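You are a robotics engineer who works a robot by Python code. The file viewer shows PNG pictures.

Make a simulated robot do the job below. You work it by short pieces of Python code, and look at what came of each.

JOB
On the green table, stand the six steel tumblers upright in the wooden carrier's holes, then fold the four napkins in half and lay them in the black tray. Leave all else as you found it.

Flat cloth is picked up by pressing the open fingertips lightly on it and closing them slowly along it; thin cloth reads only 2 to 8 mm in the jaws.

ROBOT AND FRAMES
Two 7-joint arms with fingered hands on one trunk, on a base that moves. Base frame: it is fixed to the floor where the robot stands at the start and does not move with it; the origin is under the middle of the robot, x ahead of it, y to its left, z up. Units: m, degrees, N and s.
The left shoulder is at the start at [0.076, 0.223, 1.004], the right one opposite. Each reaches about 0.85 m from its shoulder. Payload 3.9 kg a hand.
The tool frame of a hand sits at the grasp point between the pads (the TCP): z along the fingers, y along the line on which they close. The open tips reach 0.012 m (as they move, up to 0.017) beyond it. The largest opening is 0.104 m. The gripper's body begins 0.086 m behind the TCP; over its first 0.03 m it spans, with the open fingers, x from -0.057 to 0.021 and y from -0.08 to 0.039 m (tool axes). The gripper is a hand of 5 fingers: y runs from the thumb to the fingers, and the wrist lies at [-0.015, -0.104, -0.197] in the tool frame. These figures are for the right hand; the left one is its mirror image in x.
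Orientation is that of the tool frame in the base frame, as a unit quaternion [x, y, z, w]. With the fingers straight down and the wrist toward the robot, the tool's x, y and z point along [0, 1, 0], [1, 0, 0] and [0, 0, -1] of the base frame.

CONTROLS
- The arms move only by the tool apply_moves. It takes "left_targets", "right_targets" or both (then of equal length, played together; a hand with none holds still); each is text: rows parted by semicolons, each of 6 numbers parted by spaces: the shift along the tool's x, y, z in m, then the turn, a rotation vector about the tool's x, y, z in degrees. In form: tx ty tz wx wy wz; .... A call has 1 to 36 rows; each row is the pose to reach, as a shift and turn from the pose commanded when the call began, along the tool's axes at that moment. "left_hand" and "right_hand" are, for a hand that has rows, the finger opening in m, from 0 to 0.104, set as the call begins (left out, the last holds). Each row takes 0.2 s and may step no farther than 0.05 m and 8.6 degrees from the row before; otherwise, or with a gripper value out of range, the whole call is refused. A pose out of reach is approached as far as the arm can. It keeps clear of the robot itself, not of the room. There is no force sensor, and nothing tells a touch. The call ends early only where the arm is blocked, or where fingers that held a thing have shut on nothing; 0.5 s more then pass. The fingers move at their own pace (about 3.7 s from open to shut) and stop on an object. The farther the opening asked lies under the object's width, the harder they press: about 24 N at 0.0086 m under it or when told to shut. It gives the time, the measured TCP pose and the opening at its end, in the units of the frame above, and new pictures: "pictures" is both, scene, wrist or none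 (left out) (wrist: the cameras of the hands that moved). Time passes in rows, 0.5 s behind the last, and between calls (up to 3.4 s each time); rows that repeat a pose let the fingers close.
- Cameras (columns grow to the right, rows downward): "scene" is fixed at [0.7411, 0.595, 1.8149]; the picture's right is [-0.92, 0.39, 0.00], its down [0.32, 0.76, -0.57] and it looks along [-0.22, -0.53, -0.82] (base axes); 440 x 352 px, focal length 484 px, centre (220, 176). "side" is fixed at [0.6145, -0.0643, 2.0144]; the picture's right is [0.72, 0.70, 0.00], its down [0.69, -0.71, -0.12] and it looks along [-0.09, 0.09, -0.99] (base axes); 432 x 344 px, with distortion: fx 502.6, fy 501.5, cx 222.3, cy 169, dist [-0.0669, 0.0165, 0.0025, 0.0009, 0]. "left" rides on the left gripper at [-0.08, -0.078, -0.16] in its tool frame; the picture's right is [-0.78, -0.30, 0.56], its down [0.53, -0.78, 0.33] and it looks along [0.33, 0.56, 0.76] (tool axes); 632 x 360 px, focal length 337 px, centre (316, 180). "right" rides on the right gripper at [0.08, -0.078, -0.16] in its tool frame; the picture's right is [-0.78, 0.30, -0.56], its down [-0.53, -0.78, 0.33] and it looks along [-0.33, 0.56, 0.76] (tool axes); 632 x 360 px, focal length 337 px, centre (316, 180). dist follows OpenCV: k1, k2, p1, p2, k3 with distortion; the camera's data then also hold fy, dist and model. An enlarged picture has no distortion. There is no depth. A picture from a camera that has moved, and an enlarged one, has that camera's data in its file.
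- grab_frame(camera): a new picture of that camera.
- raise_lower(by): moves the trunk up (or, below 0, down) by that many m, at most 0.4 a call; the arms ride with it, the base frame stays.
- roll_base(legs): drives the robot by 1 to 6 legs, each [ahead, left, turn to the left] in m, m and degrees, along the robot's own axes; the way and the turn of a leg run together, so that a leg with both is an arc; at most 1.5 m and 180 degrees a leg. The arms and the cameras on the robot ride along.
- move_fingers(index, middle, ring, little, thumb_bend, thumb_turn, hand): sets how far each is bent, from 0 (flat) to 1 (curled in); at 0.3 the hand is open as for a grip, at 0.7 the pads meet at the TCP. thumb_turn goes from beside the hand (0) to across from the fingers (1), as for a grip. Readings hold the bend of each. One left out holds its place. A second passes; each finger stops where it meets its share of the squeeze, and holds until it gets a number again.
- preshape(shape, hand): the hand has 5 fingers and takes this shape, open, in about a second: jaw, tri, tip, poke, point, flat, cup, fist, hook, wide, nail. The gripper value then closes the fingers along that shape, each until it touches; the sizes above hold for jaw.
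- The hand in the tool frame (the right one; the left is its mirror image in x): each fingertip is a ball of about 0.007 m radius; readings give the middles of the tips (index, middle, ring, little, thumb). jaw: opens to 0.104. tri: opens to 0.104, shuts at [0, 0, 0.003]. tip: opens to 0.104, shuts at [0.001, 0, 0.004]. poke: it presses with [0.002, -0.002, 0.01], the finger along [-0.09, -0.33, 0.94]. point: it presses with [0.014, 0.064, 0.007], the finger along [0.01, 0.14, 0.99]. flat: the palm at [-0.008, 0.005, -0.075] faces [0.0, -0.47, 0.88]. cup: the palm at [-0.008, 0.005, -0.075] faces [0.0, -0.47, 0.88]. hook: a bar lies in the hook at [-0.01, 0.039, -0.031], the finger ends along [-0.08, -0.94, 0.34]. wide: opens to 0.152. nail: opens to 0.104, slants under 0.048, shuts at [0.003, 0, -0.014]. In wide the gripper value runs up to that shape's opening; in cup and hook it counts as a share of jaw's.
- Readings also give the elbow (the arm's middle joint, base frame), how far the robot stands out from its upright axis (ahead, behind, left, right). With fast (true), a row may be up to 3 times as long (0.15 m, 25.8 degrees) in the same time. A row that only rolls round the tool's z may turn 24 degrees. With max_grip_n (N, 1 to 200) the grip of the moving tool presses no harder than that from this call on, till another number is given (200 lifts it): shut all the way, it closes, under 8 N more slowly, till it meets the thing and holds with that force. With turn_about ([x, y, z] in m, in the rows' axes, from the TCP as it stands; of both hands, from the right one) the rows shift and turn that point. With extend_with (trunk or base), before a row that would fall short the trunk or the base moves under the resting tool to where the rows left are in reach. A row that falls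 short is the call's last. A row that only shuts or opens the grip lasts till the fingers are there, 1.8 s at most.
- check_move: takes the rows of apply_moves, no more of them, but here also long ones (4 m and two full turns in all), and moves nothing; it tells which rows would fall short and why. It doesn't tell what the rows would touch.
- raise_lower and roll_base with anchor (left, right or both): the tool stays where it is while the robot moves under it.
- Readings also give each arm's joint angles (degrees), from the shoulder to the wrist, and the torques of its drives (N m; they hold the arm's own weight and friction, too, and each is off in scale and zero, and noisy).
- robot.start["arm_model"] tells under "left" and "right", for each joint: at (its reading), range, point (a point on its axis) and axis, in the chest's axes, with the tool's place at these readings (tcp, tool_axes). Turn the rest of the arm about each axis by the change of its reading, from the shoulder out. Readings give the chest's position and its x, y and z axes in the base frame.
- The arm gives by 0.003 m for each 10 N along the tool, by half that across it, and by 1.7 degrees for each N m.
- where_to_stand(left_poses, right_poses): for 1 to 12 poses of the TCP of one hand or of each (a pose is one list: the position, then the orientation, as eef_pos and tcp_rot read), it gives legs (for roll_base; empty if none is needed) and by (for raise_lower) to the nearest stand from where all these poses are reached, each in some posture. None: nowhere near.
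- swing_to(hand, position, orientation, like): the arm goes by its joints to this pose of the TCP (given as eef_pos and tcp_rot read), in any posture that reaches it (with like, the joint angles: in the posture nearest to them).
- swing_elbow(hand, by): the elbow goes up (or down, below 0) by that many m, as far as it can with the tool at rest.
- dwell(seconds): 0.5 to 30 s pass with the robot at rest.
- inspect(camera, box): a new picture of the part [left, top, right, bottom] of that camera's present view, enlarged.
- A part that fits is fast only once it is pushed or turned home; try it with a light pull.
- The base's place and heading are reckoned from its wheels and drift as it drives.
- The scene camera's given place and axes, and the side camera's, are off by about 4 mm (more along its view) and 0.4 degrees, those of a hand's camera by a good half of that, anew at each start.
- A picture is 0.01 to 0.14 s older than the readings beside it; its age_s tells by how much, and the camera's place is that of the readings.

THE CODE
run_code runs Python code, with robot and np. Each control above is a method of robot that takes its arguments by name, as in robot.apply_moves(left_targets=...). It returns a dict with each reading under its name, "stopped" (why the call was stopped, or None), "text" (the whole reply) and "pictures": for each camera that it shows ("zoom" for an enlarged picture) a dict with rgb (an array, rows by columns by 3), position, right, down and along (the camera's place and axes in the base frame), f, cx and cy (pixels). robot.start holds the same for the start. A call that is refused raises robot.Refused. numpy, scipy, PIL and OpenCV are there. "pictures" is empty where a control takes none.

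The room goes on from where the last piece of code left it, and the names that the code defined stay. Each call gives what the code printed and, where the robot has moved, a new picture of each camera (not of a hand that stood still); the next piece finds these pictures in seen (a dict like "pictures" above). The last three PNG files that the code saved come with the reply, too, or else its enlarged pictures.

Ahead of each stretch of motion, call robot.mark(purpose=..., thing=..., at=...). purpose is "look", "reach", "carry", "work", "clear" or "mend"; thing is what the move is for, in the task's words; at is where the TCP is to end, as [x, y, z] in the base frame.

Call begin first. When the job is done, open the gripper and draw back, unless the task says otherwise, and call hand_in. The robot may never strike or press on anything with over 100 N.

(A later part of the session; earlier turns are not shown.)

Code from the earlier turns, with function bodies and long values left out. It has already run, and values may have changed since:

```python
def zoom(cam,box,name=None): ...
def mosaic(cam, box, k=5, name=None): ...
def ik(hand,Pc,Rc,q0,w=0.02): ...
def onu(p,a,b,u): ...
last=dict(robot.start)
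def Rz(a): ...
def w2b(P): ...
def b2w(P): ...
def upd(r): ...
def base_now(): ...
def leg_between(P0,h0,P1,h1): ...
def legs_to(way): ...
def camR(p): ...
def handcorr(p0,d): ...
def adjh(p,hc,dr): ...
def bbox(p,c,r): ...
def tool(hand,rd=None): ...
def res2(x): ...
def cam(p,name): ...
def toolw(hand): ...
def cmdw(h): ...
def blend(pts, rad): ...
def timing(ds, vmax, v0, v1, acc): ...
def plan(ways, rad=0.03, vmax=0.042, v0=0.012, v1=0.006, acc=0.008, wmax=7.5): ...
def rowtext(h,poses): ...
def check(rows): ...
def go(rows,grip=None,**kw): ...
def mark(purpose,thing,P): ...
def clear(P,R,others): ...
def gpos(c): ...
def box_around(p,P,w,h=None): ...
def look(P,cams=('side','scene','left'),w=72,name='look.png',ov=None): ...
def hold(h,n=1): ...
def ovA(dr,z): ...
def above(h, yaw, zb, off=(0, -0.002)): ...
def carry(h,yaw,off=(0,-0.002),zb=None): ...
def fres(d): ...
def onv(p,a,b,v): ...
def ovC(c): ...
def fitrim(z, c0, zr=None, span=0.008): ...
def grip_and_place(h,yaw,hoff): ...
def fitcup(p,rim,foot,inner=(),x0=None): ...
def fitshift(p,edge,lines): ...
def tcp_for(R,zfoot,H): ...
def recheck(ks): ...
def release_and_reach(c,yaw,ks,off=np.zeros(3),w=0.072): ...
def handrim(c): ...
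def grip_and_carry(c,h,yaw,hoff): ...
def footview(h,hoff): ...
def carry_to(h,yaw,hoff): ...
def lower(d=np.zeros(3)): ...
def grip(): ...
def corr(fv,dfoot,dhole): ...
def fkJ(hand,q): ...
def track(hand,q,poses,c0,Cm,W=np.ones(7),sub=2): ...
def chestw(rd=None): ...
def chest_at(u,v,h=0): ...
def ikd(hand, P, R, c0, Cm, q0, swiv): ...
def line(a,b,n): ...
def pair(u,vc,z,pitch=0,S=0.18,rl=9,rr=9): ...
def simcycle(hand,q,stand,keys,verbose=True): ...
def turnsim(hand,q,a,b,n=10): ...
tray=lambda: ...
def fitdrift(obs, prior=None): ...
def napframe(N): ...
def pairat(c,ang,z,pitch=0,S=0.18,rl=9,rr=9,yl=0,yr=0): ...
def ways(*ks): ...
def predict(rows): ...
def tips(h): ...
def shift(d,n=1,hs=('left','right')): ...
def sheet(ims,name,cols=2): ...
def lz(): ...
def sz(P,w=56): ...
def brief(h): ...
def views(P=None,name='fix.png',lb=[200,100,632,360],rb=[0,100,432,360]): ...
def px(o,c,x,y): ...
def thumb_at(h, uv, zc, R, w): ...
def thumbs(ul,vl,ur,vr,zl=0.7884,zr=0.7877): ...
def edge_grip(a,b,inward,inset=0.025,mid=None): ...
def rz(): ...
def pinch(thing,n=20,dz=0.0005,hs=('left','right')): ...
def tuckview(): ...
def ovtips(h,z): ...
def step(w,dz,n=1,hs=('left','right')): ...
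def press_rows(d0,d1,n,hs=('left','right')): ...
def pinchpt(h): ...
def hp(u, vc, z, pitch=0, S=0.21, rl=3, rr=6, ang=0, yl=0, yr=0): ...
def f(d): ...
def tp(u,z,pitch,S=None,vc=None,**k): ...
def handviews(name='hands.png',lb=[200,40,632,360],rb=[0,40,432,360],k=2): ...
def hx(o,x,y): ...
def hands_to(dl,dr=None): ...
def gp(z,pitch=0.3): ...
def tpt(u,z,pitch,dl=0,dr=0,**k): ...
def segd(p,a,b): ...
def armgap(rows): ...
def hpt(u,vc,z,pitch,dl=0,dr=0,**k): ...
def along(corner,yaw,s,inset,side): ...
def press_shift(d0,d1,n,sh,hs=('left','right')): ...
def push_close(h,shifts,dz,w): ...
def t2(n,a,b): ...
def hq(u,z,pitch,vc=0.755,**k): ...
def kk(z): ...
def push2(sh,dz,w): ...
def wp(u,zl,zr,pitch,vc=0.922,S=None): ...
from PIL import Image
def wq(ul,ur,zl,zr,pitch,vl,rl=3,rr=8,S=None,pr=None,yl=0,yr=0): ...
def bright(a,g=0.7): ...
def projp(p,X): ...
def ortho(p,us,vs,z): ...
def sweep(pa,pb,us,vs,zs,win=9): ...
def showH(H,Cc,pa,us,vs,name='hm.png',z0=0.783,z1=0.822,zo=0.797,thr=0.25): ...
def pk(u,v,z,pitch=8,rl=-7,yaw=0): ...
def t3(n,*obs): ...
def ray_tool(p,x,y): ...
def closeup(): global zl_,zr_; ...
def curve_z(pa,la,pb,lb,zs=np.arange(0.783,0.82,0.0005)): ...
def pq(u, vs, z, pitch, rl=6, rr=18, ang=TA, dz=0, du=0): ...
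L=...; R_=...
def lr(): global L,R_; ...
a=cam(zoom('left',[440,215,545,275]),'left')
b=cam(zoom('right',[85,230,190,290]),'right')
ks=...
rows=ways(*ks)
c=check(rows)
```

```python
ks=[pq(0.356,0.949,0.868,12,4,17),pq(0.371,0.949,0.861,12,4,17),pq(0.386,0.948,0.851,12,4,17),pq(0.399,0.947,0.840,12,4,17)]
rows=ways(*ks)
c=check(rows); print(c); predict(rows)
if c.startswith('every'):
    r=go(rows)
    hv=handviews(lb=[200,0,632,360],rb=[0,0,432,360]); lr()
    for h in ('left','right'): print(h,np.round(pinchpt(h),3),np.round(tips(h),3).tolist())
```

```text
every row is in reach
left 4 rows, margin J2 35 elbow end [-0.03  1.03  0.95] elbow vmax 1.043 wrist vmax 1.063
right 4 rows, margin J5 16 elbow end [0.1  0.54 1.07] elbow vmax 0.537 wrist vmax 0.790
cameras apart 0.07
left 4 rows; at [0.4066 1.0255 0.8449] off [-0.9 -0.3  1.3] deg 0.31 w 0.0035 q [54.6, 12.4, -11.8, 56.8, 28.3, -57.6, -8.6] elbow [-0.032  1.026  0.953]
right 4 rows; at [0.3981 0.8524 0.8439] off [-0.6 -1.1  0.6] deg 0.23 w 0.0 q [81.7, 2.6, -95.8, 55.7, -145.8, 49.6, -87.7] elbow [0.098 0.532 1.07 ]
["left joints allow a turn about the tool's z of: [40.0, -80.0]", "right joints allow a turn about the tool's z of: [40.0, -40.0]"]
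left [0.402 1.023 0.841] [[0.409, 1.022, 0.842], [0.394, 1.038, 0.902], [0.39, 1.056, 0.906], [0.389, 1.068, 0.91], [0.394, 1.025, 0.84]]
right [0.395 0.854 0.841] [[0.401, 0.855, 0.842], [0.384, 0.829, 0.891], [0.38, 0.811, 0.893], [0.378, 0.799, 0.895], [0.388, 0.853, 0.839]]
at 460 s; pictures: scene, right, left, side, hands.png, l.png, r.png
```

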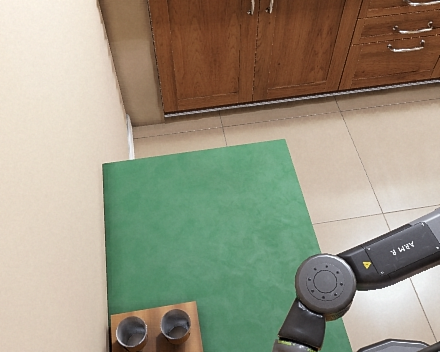

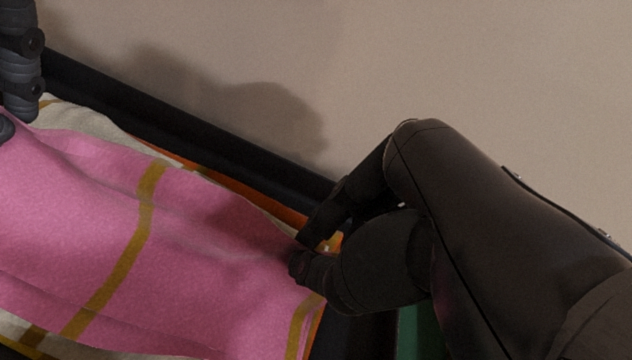

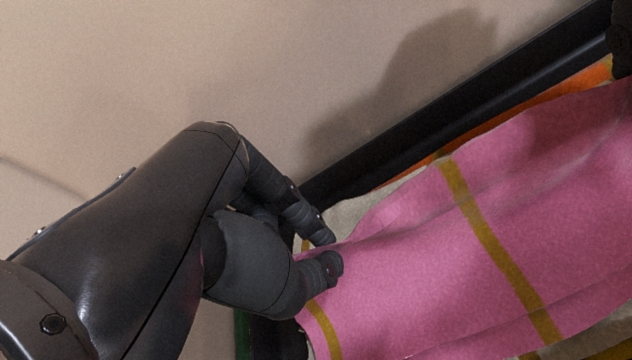

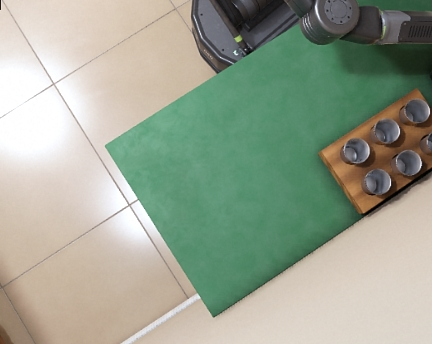

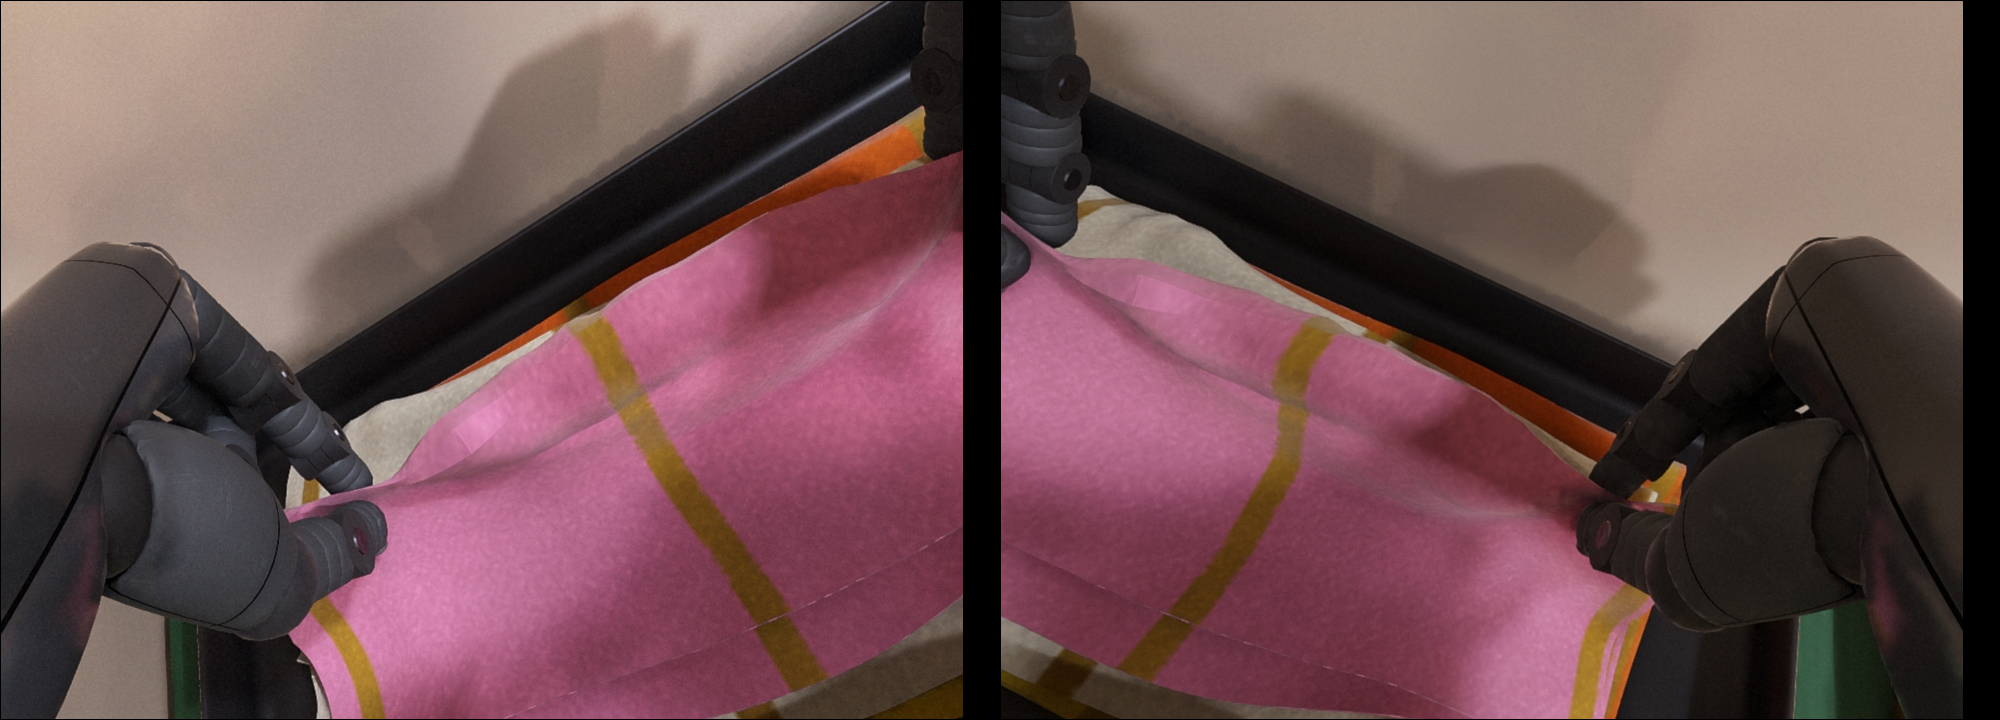

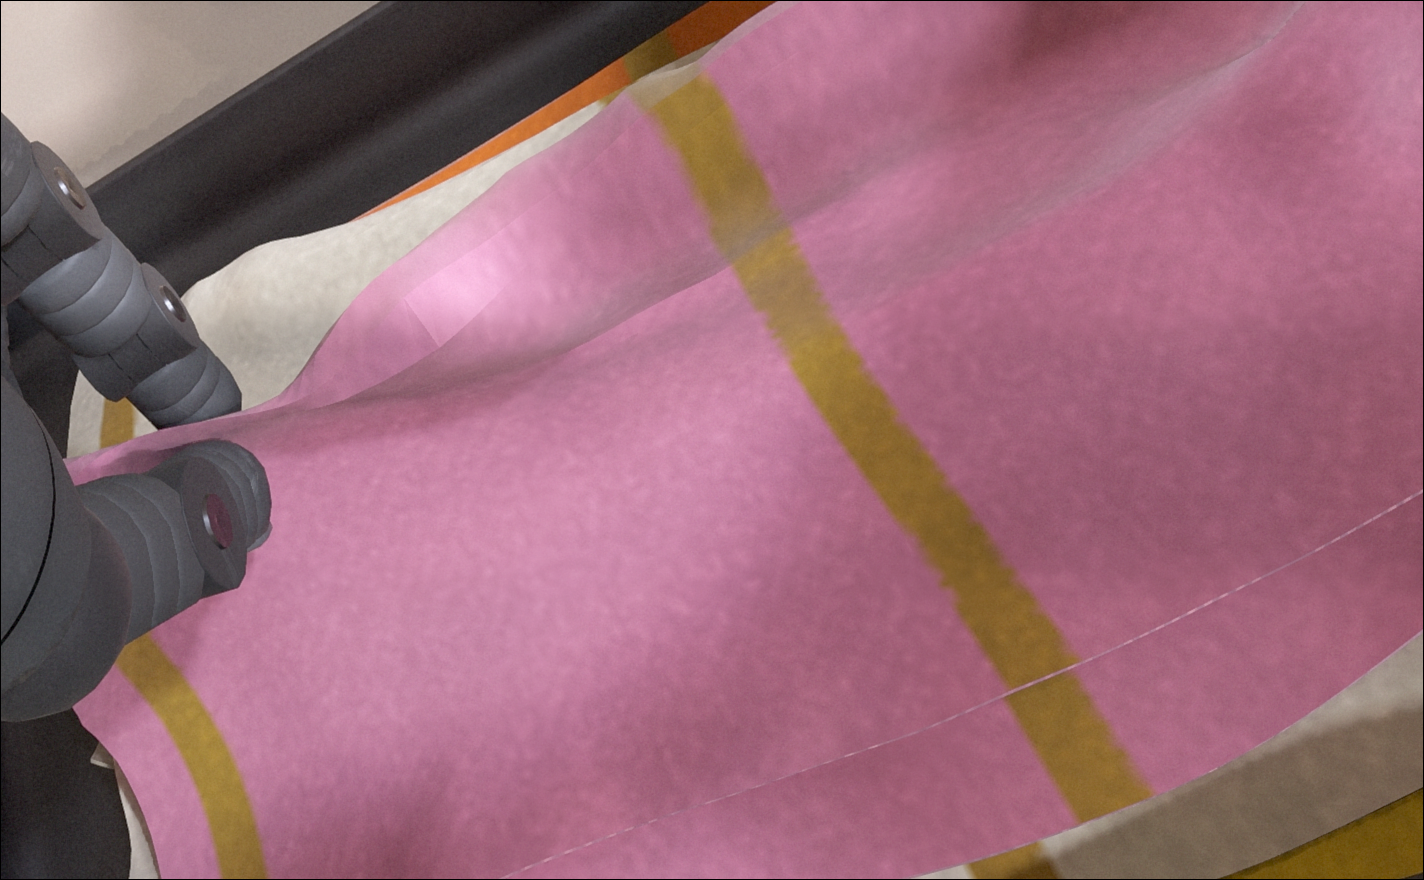

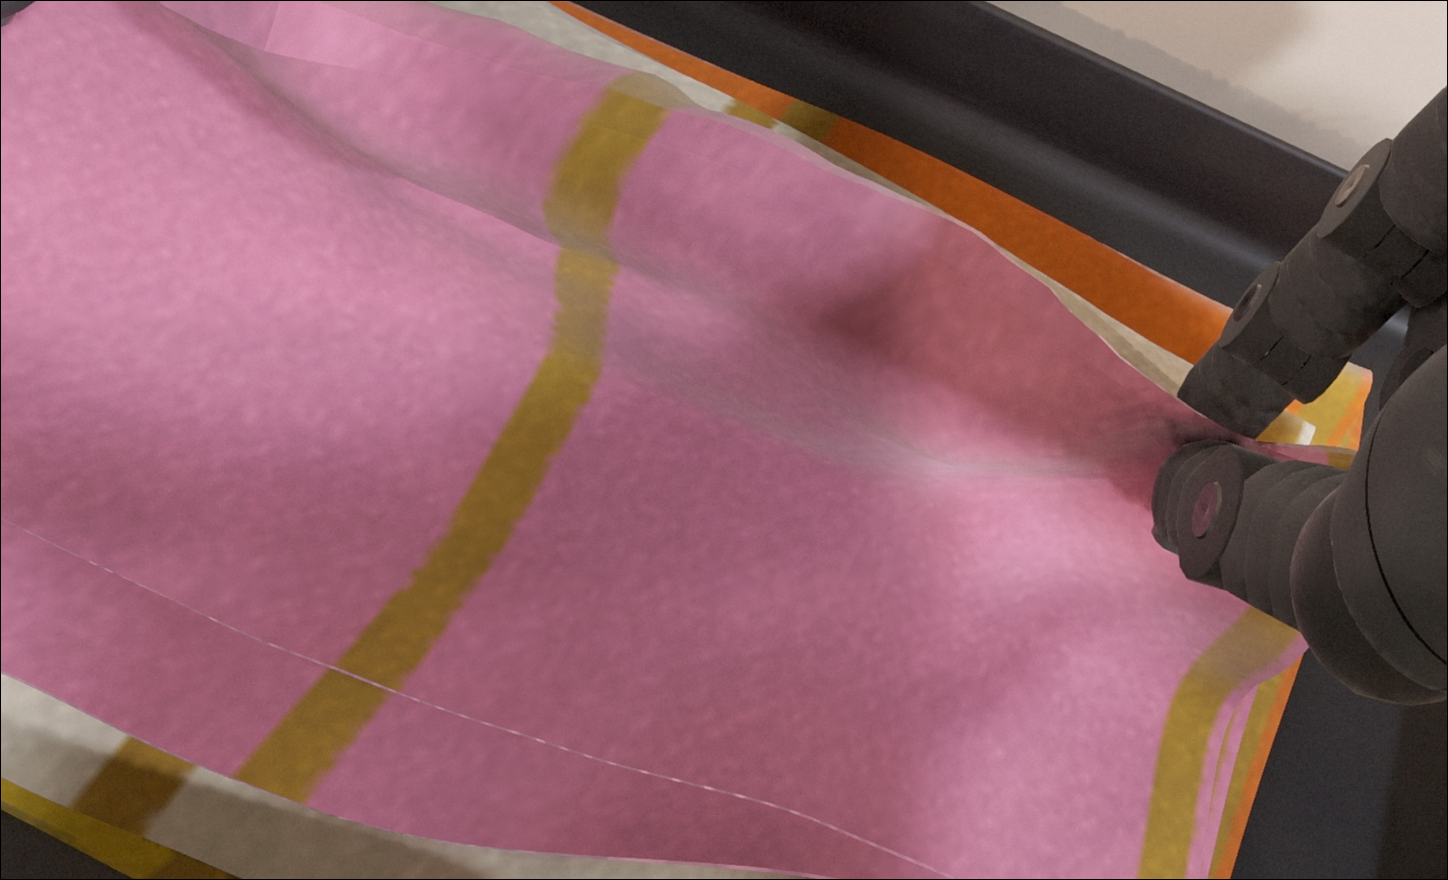

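```python
P=[t2('lower mid',(L,1117,808),(R_,270,788)),t2('top mid',(L,1038,680),(R_,360,678)),t2('p1',(L,968,560),(R_,447,580)),t2('p2',(L,815,345),(R_,578,355)),t2('crease',(L,762,245),(R_,585,250)),t2('ridge',(L,668,85),(R_,640,92))]
print(np.cumsum(np.linalg.norm(np.diff(np.array(P[1:]),axis=0),axis=1)))
```

```text
lower mid [0.3295 0.9504 0.7928] [0.0007, 0.0007]
top mid [0.3442 0.949  0.7933] [0.0009, 0.0009]
p1 [0.3596 0.9471 0.7931] [0.0012, 0.0012]
p2 [0.3909 0.9468 0.8045] [0.0001, 0.0001]
crease [0.3918 0.9464 0.8313] [0.0004, 0.0004]
ridge [0.4029 0.9454 0.8542] [0.0007, 0.0007]
[0.0155 0.0488 0.0757 0.1012]
at 460 s; pictures: none, as the robot has not moved
```

```python
ks=[pq(0.410,0.947,0.834,13,4,17),pq(0.420,0.947,0.826,14,4,17),pq(0.428,0.947,0.818,15,4,17)]
rows=ways(*ks)
c=check(rows); print(c); predict(rows)
if c.startswith('every'):
    r=go(rows)
    hv=handviews(lb=[200,0,632,360],rb=[0,0,432,360])
    for h in ('left','right'): print(h,np.round(pinchpt(h),3),np.round(tips(h),3).tolist())
```

```text
every row is in reach
left 3 rows, margin J2 33 elbow end [-0.01  1.02  0.97] elbow vmax 1.023 wrist vmax 1.061
right 3 rows, margin J5 16 elbow end [0.09 0.56 1.05] elbow vmax 0.564 wrist vmax 0.788
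cameras apart 0.07
left 3 rows; at [0.4358 1.0257 0.8226] off [-0.6 -0.1  0.8] deg 0.26 w 0.0035 q [58.6, 10.0, -11.5, 43.2, 30.9, -46.6, -15.0] elbow [-0.016  1.015  0.97 ]
right 3 rows; at [0.4275 0.8524 0.8224] off [-0.  -1.3  0.9] deg 0.38 w 0.0 q [79.1, -2.1, -97.1, 43.2, -148.9, 41.5, -88.4] elbow [0.089 0.558 1.055]
["left joints allow a turn about the tool's z of: [20.0, -70.0]", "right joints allow a turn about the tool's z of: [30.0, -30.0]"]
left [0.431 1.024 0.819] [[0.439, 1.023, 0.82], [0.42, 1.038, 0.879], [0.416, 1.056, 0.882], [0.414, 1.069, 0.886], [0.423, 1.025, 0.817]]
right [0.424 0.854 0.819] [[0.43, 0.855, 0.821], [0.411, 0.829, 0.869], [0.407, 0.811, 0.87], [0.404, 0.799, 0.872], [0.418, 0.853, 0.817]]
at 461 s; pictures: scene, right, left, side, hands.png
```

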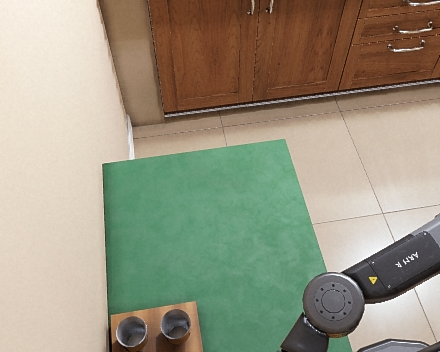

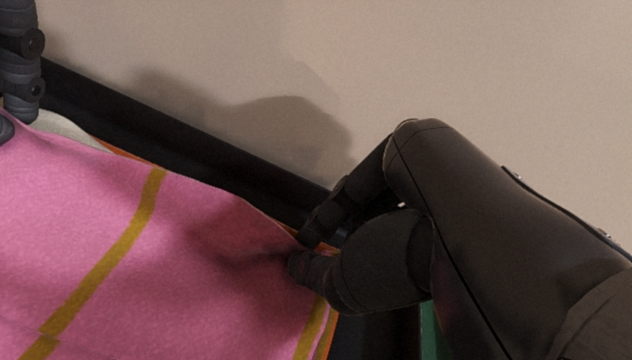

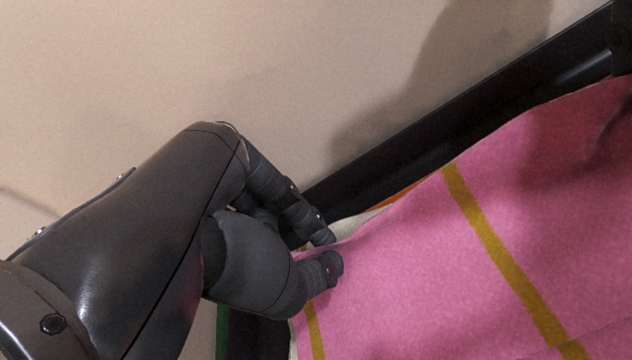

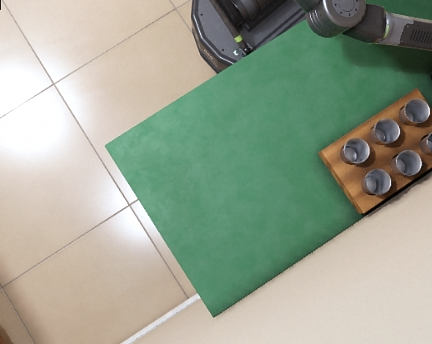

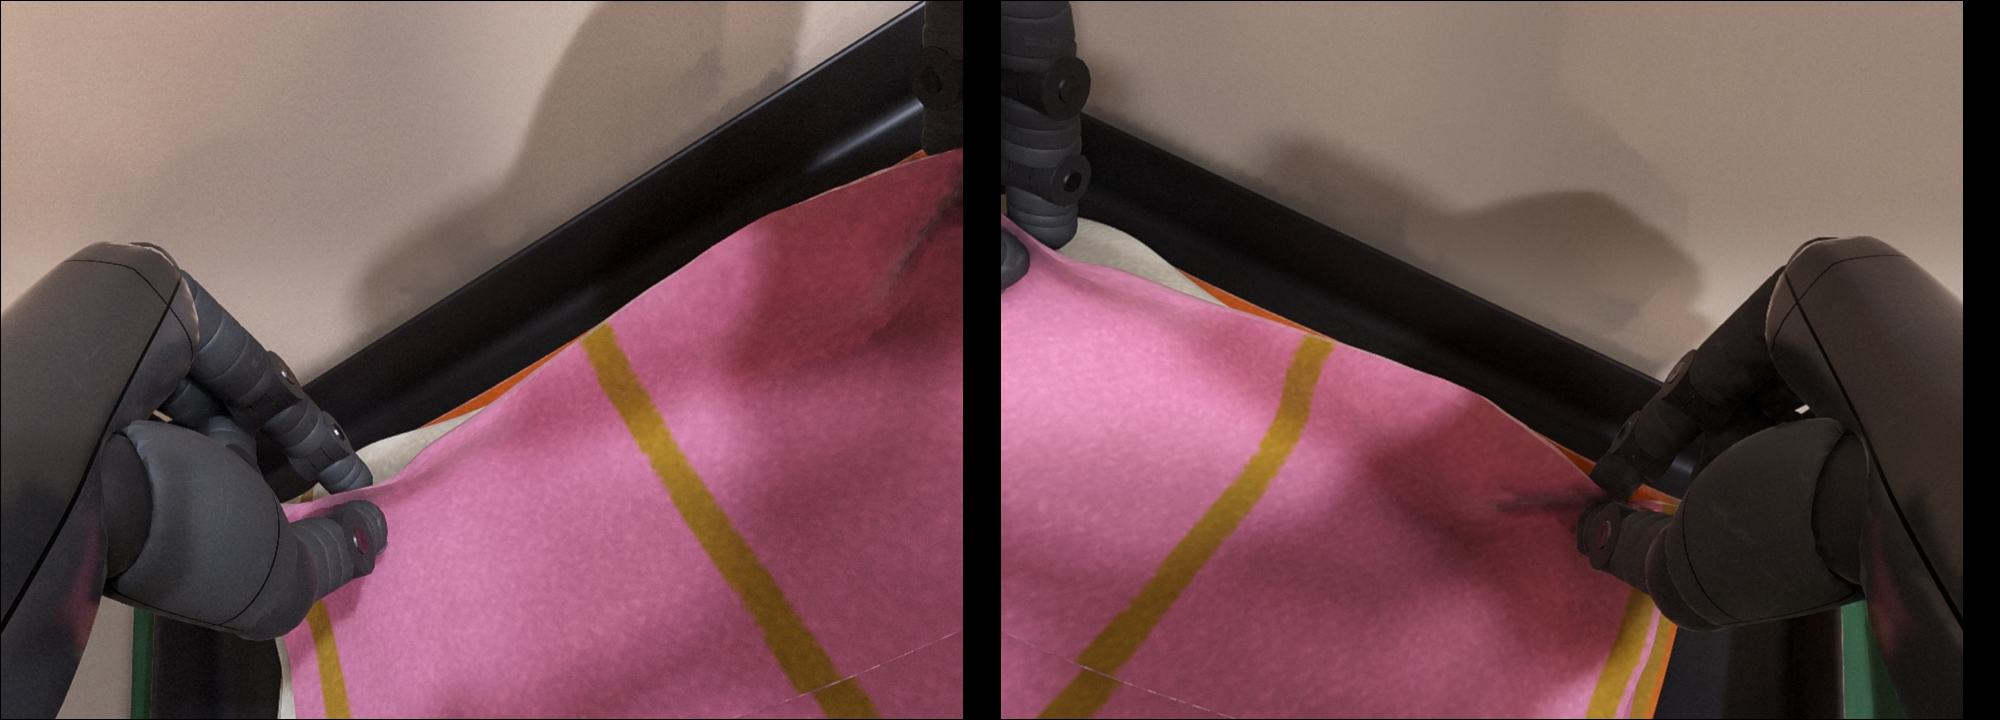

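```python
ks=[pq(0.428,0.947,z,15,4,17) for z in (0.819,0.820,0.822,0.824,0.827,0.834,0.845,0.857)]
ks[-2]=pq(0.426,0.947,0.845,15,4,17); ks[-1]=pq(0.421,0.947,0.857,15,4,17)
rows=ways(*ks)
c=check(rows); print(c); predict(rows)
if c.startswith('every'):
    mark('clear','pink napkin',rows['right'][-1][0])
    r=go(rows,grip={'left':0.032,'right':0.03})
    hv=handviews(lb=[200,0,632,360],rb=[0,0,432,360])
    for h in ('left','right'): print(h,np.round(pinchpt(h),3),np.round(tips(h),3).tolist())
```

```text
every row is in reach
left 8 rows, margin J2 33 elbow end [-0.02  1.02  0.97] elbow vmax 1.022 wrist vmax 1.061
right 8 rows, margin J5 16 elbow end [0.1  0.55 1.07] elbow vmax 0.564 wrist vmax 0.788
cameras apart 0.07
left 8 rows; at [0.4278 1.0264 0.8616] off [-1.3  0.7  0.8] deg 0.26 w 0.0325 q [58.1, 11.5, -11.6, 51.8, 29.2, -53.8, -10.8] elbow [-0.02   1.023  0.968]
right 8 rows; at [0.42   0.8521 0.8619] off [-0.6 -1.4  1.4] deg 0.33 w 0.0294 q [83.0, 1.2, -96.1, 51.7, -147.0, 47.2, -88.3] elbow [0.098 0.54  1.077]
["left joints allow a turn about the tool's z of: [30.0, -80.0]", "right joints allow a turn about the tool's z of: [40.0, -40.0]"]
left [0.428 1.026 0.858] [[0.451, 1.025, 0.863], [0.413, 1.038, 0.906], [0.409, 1.056, 0.911], [0.407, 1.067, 0.917], [0.405, 1.027, 0.853]]
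right [0.421 0.853 0.858] [[0.443, 0.853, 0.864], [0.404, 0.83, 0.903], [0.4, 0.813, 0.905], [0.397, 0.801, 0.907], [0.399, 0.854, 0.853]]
at 463 s; pictures: scene, right, left, side, hands.png
```

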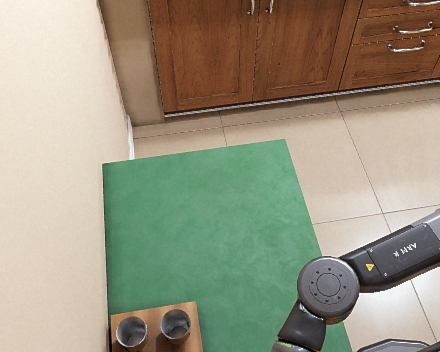

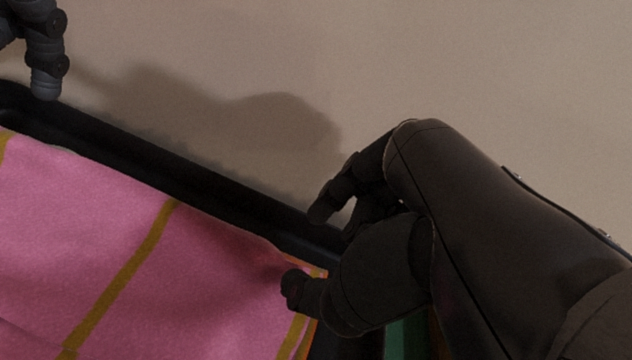

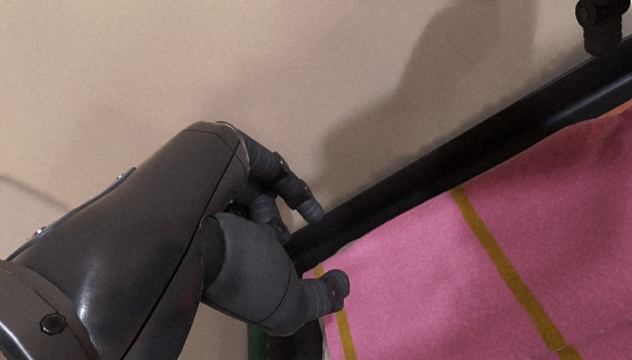

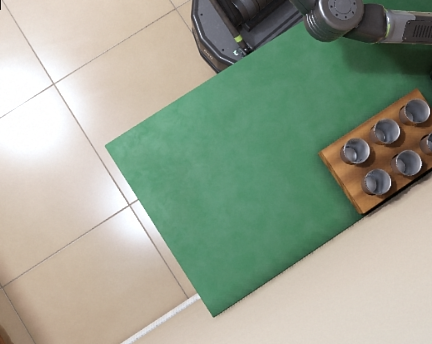

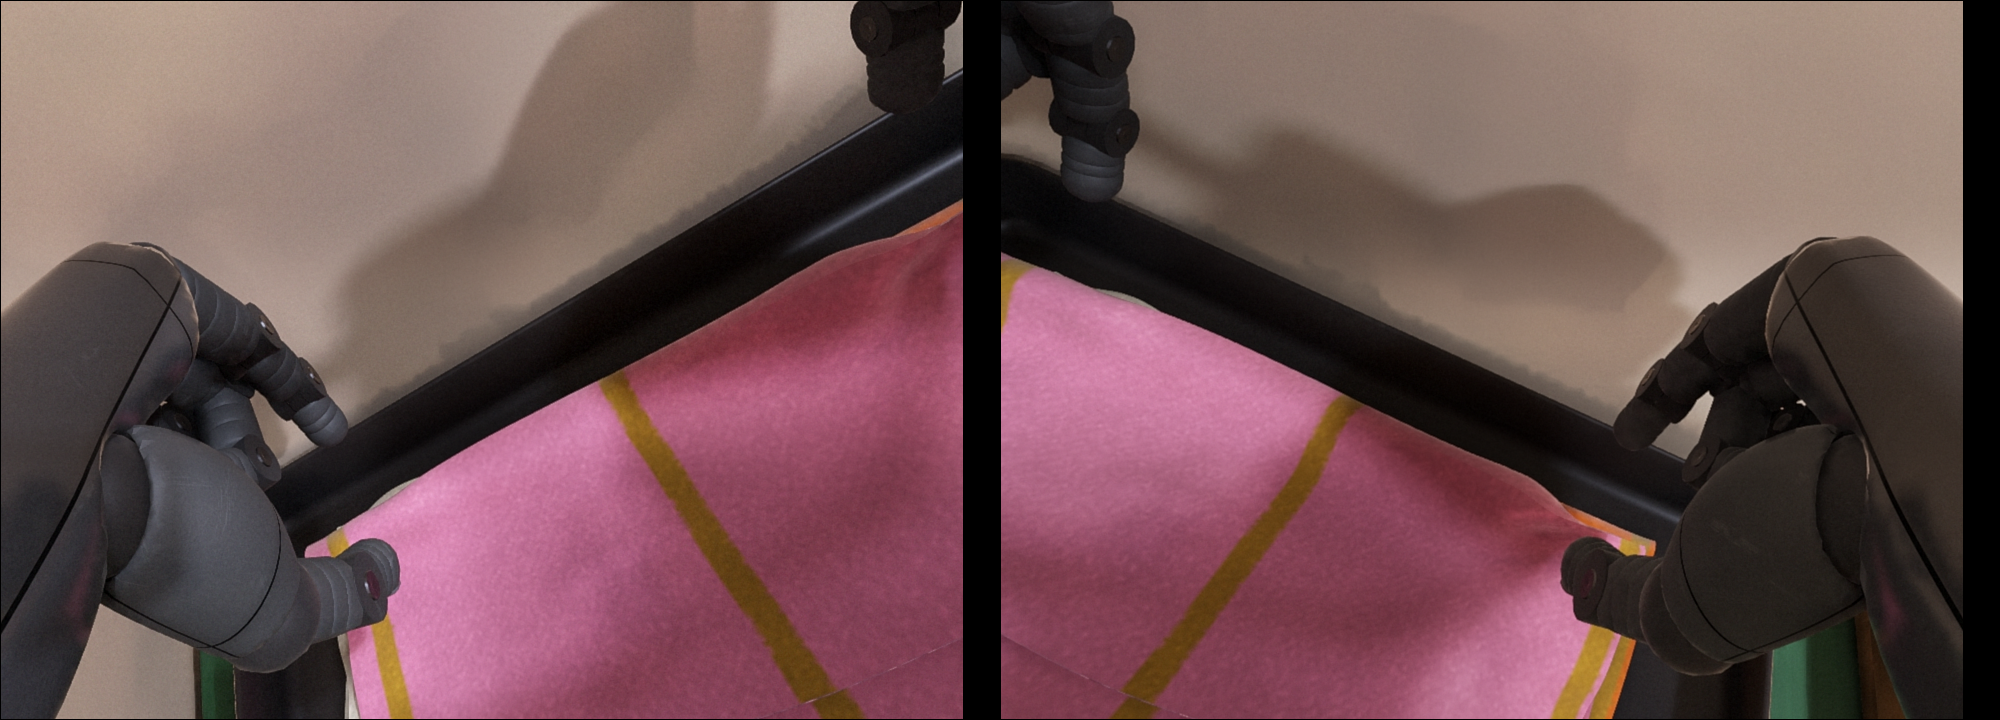

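```python
ks=[pq(0.39,0.942,0.89,15,4,17),pq(0.30,0.922,0.91,15,4,17)]
rows=plan(ways(*ks),vmax=0.03)
c=check(rows); print(c); predict(rows)
if c.startswith('every'):
    mark('clear','pink napkin',rows['right'][-1][0])
    r=go(rows,grip={'left':0.07,'right':0.07})
    hv=handviews(lb=[200,0,632,360],rb=[0,0,432,360])
    L=cam(mosaic('left',[260,90,632,360],k=4),'left'); R_=cam(mosaic('right',[0,90,372,360],k=4),'right')
    Image.fromarray(bright(L['rgb'])).save('l.png'); Image.fromarray(bright(R_['rgb'])).save('r.png')
```

```text
every row is in reach
left 7 rows, margin J2 35 elbow end [-0.09  1.05  0.9 ] elbow vmax 1.049 wrist vmax 1.060
right 7 rows, margin J5 13 elbow end [0.11 0.47 1.1 ] elbow vmax 0.535 wrist vmax 0.787
cameras apart 0.07
left 7 rows; at [0.3075 1.0008 0.9146] off [-0.8  0.   0.8] deg 0.26 w 0.0738 q [41.1, 17.8, -9.1, 95.2, 26.7, -76.6, 3.5] elbow [-0.091  1.049  0.903]
right 7 rows; at [0.2987 0.8269 0.9139] off [-1.  -1.5  0.4] deg 0.38 w 0.0711 q [87.1, 15.1, -94.8, 93.0, -151.8, 72.0, -75.1] elbow [0.107 0.461 1.1  ]
["left joints allow a turn about the tool's z of: [120.0, -160.0]", "right joints allow a turn about the tool's z of: [120.0, -130.0]"]
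at 465 s; pictures: scene, right, left, side, hands.png, l.png, r.png
```

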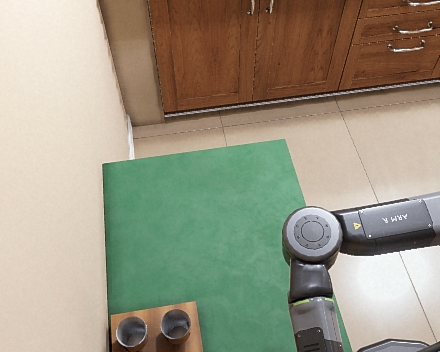

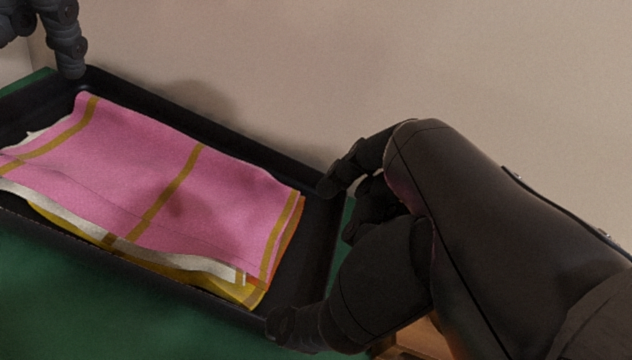

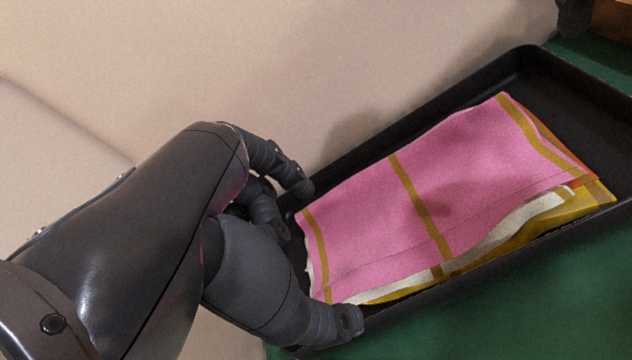

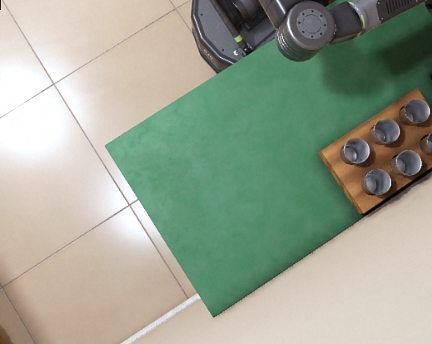

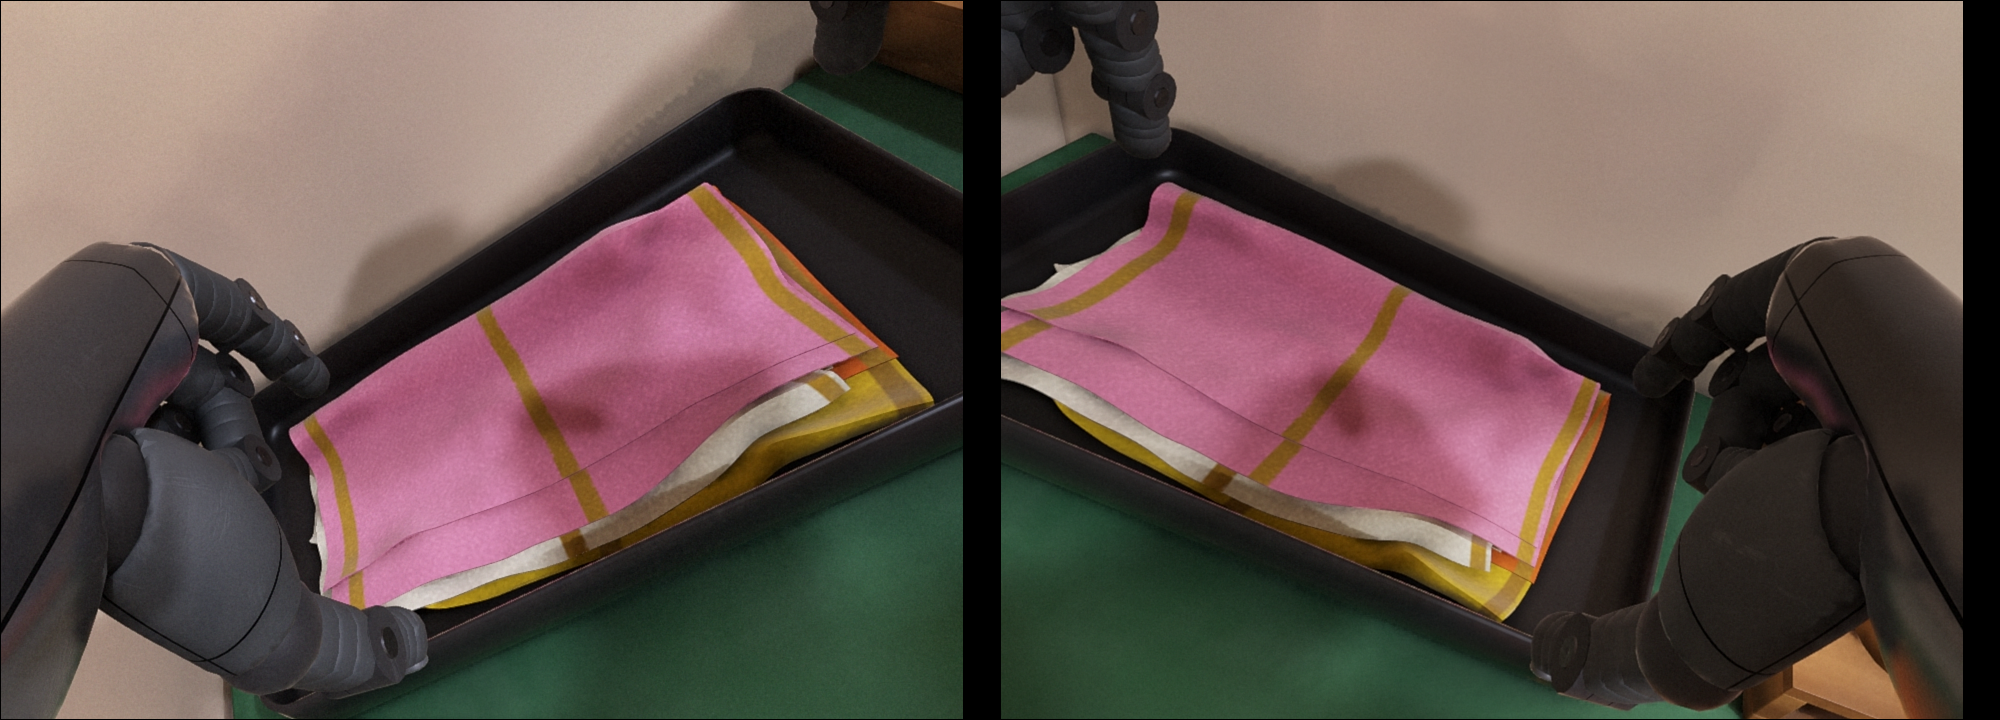

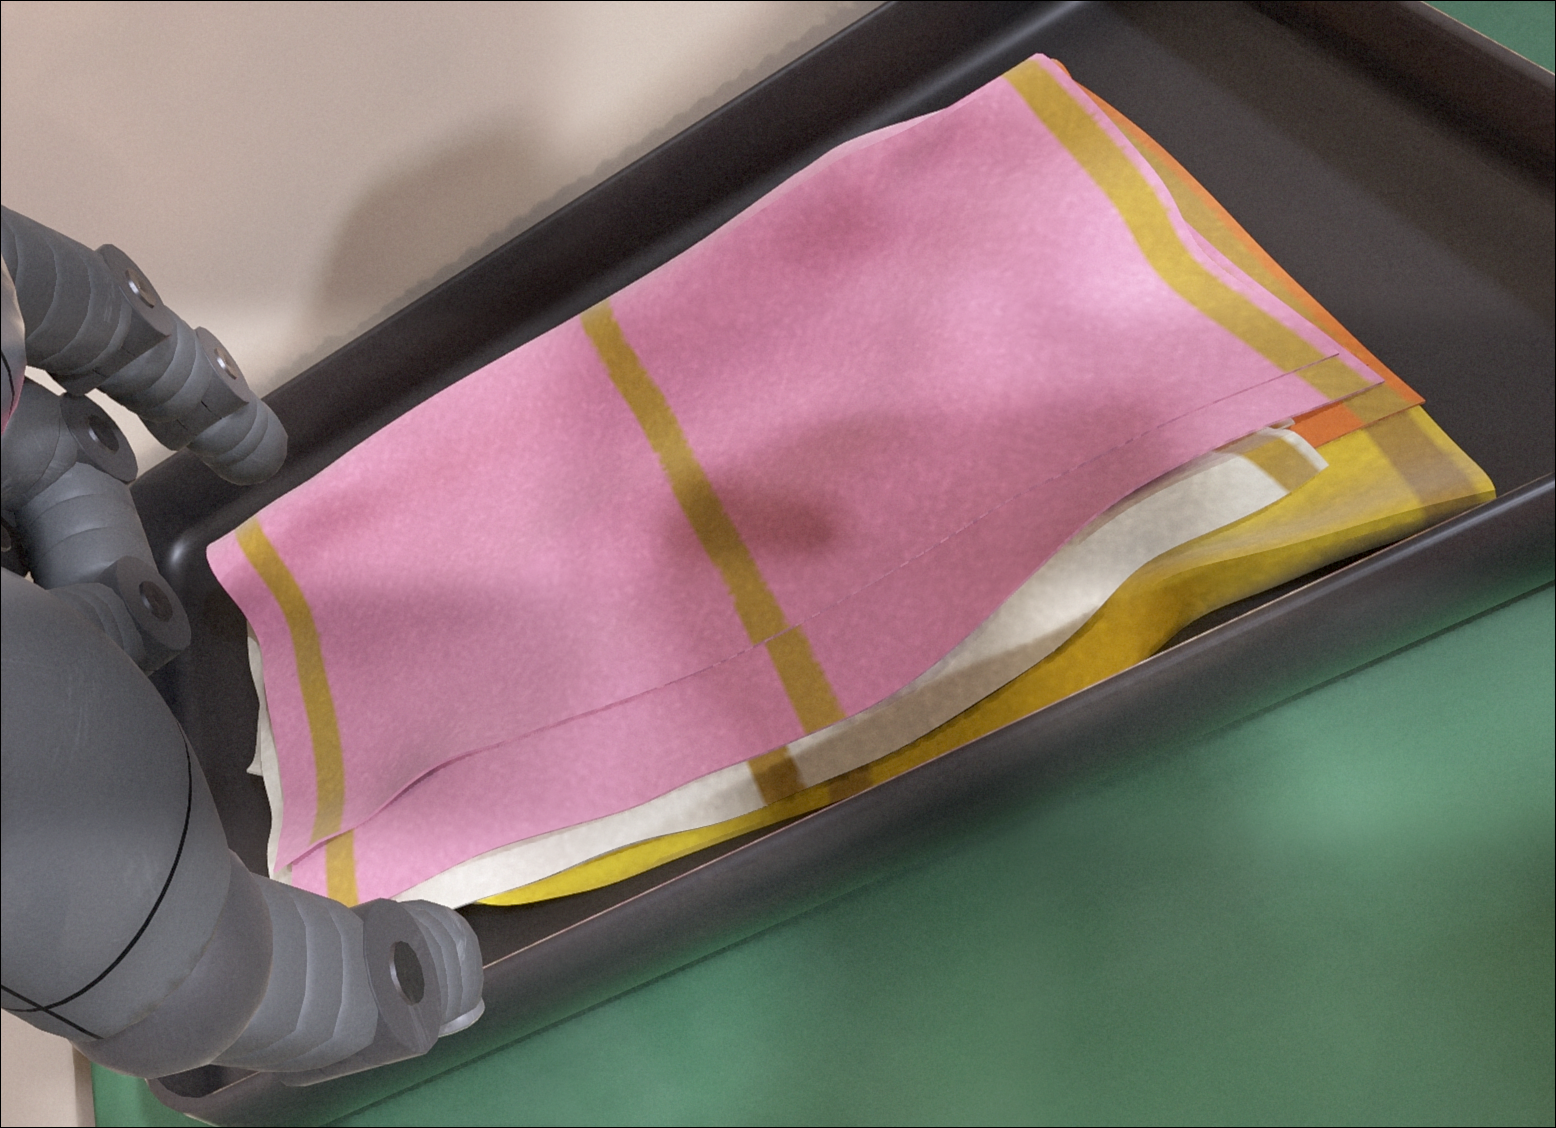

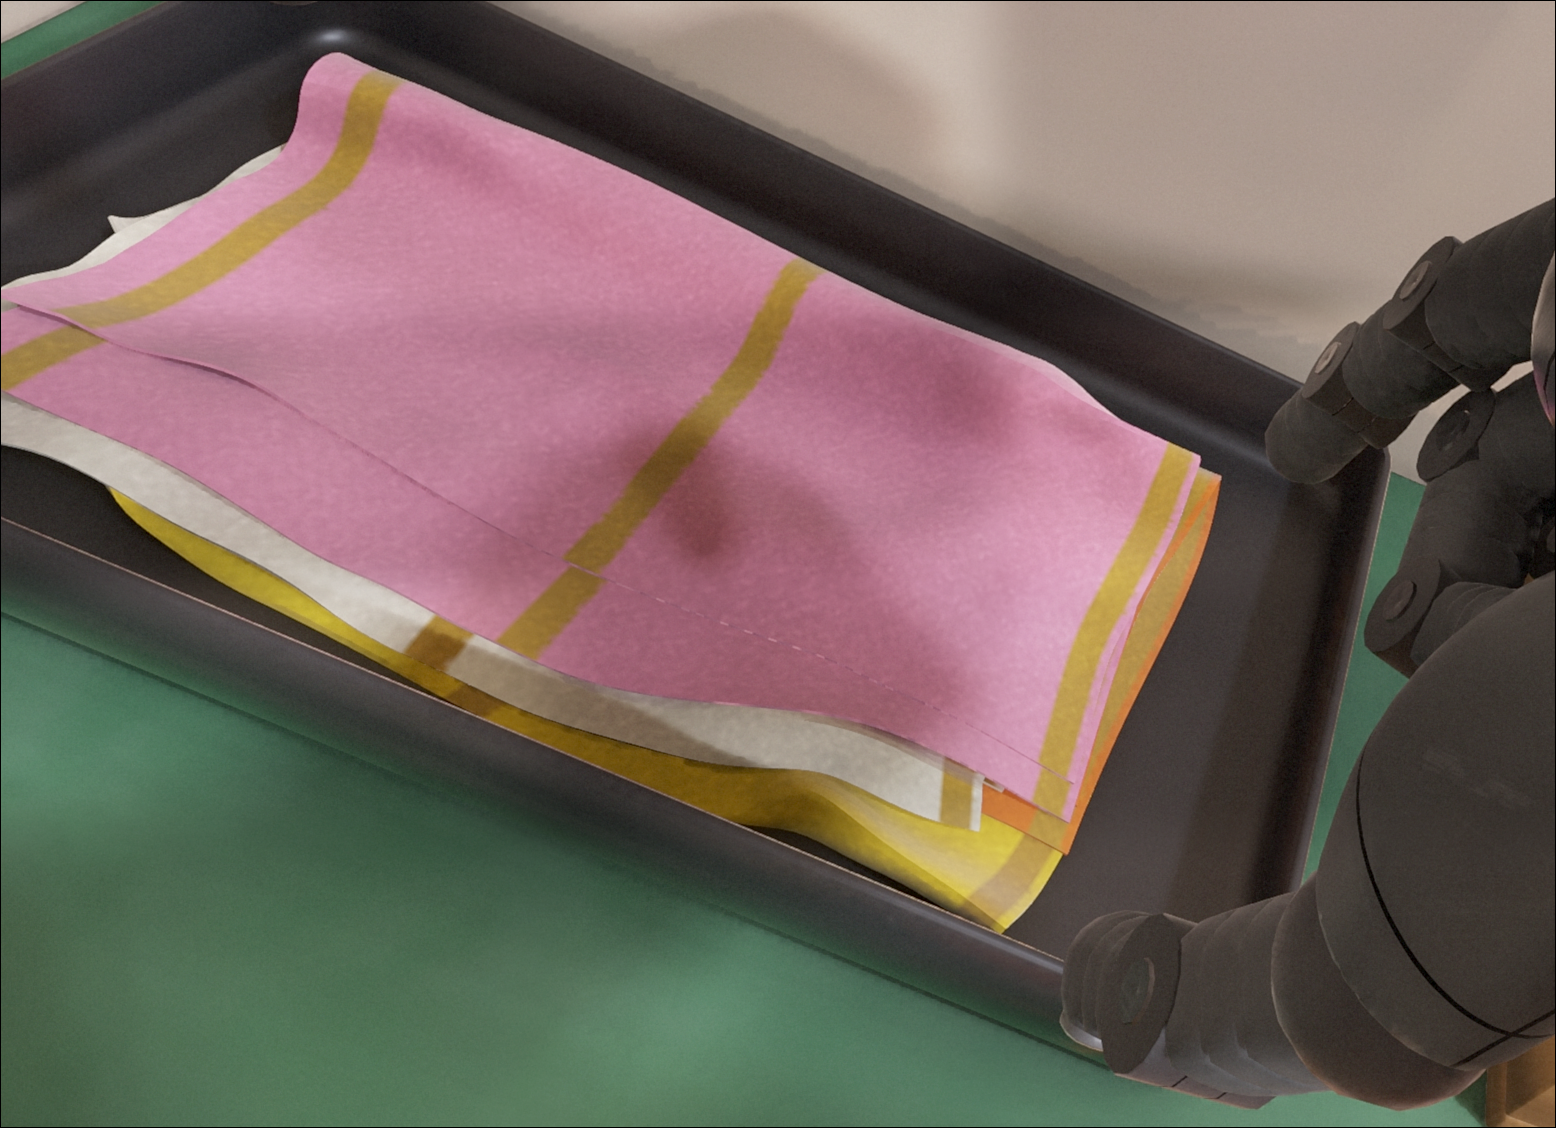

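```python
for n,a,b in [('pink top right',(1338,355),(1074,783)),('pink low right',(1384,381),(1070,822)),('pink top left',(277,873),(1,290)),('pink fold left',(208,550),(330,54)),('pink fold right',(1042,55),(1199,457)),('pink fold mid',(596,308),(803,265)),('pink top mid',(775,636),(585,568)),('pink low mid',(826,728),(517,651)),
 ('white low left',(247,770),(109,217)),('white top right',(1328,465),(979,830)),('white low right',(1293,424),(1003,791)),('orange near right',(1425,402),(1066,854)),('yellow near right',(1495,492),(1003,932))]:
    t2(n,(L,)+a,(R_,)+b)
a=mosaic('side',[300,70,432,230],k=5); b=mosaic('scene',[95,285,215,352],k=5)
sheet([bright(a['rgb']),bright(b['rgb'])],'film.png')
print(last['time'], last['left_joint angles'], last['trunk travel left (down, up)'])
```

```text
pink top right [0.3476 0.8321 0.79  ] [0.0007, 0.0007]
pink low right [0.3393 0.83   0.788 ] [0.0008, 0.0008]
pink top left [0.3571 1.0753 0.8028] [0.0, 0.0]
pink fold left [0.4421 1.0645 0.8222] [0.001, 0.001]
pink fold right [0.4319 0.8308 0.8187] [0.0005, 0.0005]
pink fold mid [0.442  0.9433 0.8186] [0.0011, 0.0011]
pink top mid [0.353  0.9496 0.792 ] [0.0008, 0.0008]
pink low mid [0.3292 0.9506 0.7919] [0.0007, 0.0007]
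white low left [0.3894 1.0795 0.7989] [0.0012, 0.0012]
white top right [0.3288 0.8486 0.79  ] [0.0008, 0.0008]
white low right [0.3403 0.8466 0.7885] [0.0008, 0.0008]
orange near right [0.3315 0.8288 0.7884] [0.0008, 0.0008]
yellow near right [0.3061 0.8374 0.798 ] [0.0011, 0.0011]
465.3 [41.1, 17.8, -9.1, 95.2, 26.7, -76.6, 3.5] [-0.257, 0.134]
at 465 s; pictures: film.png
```

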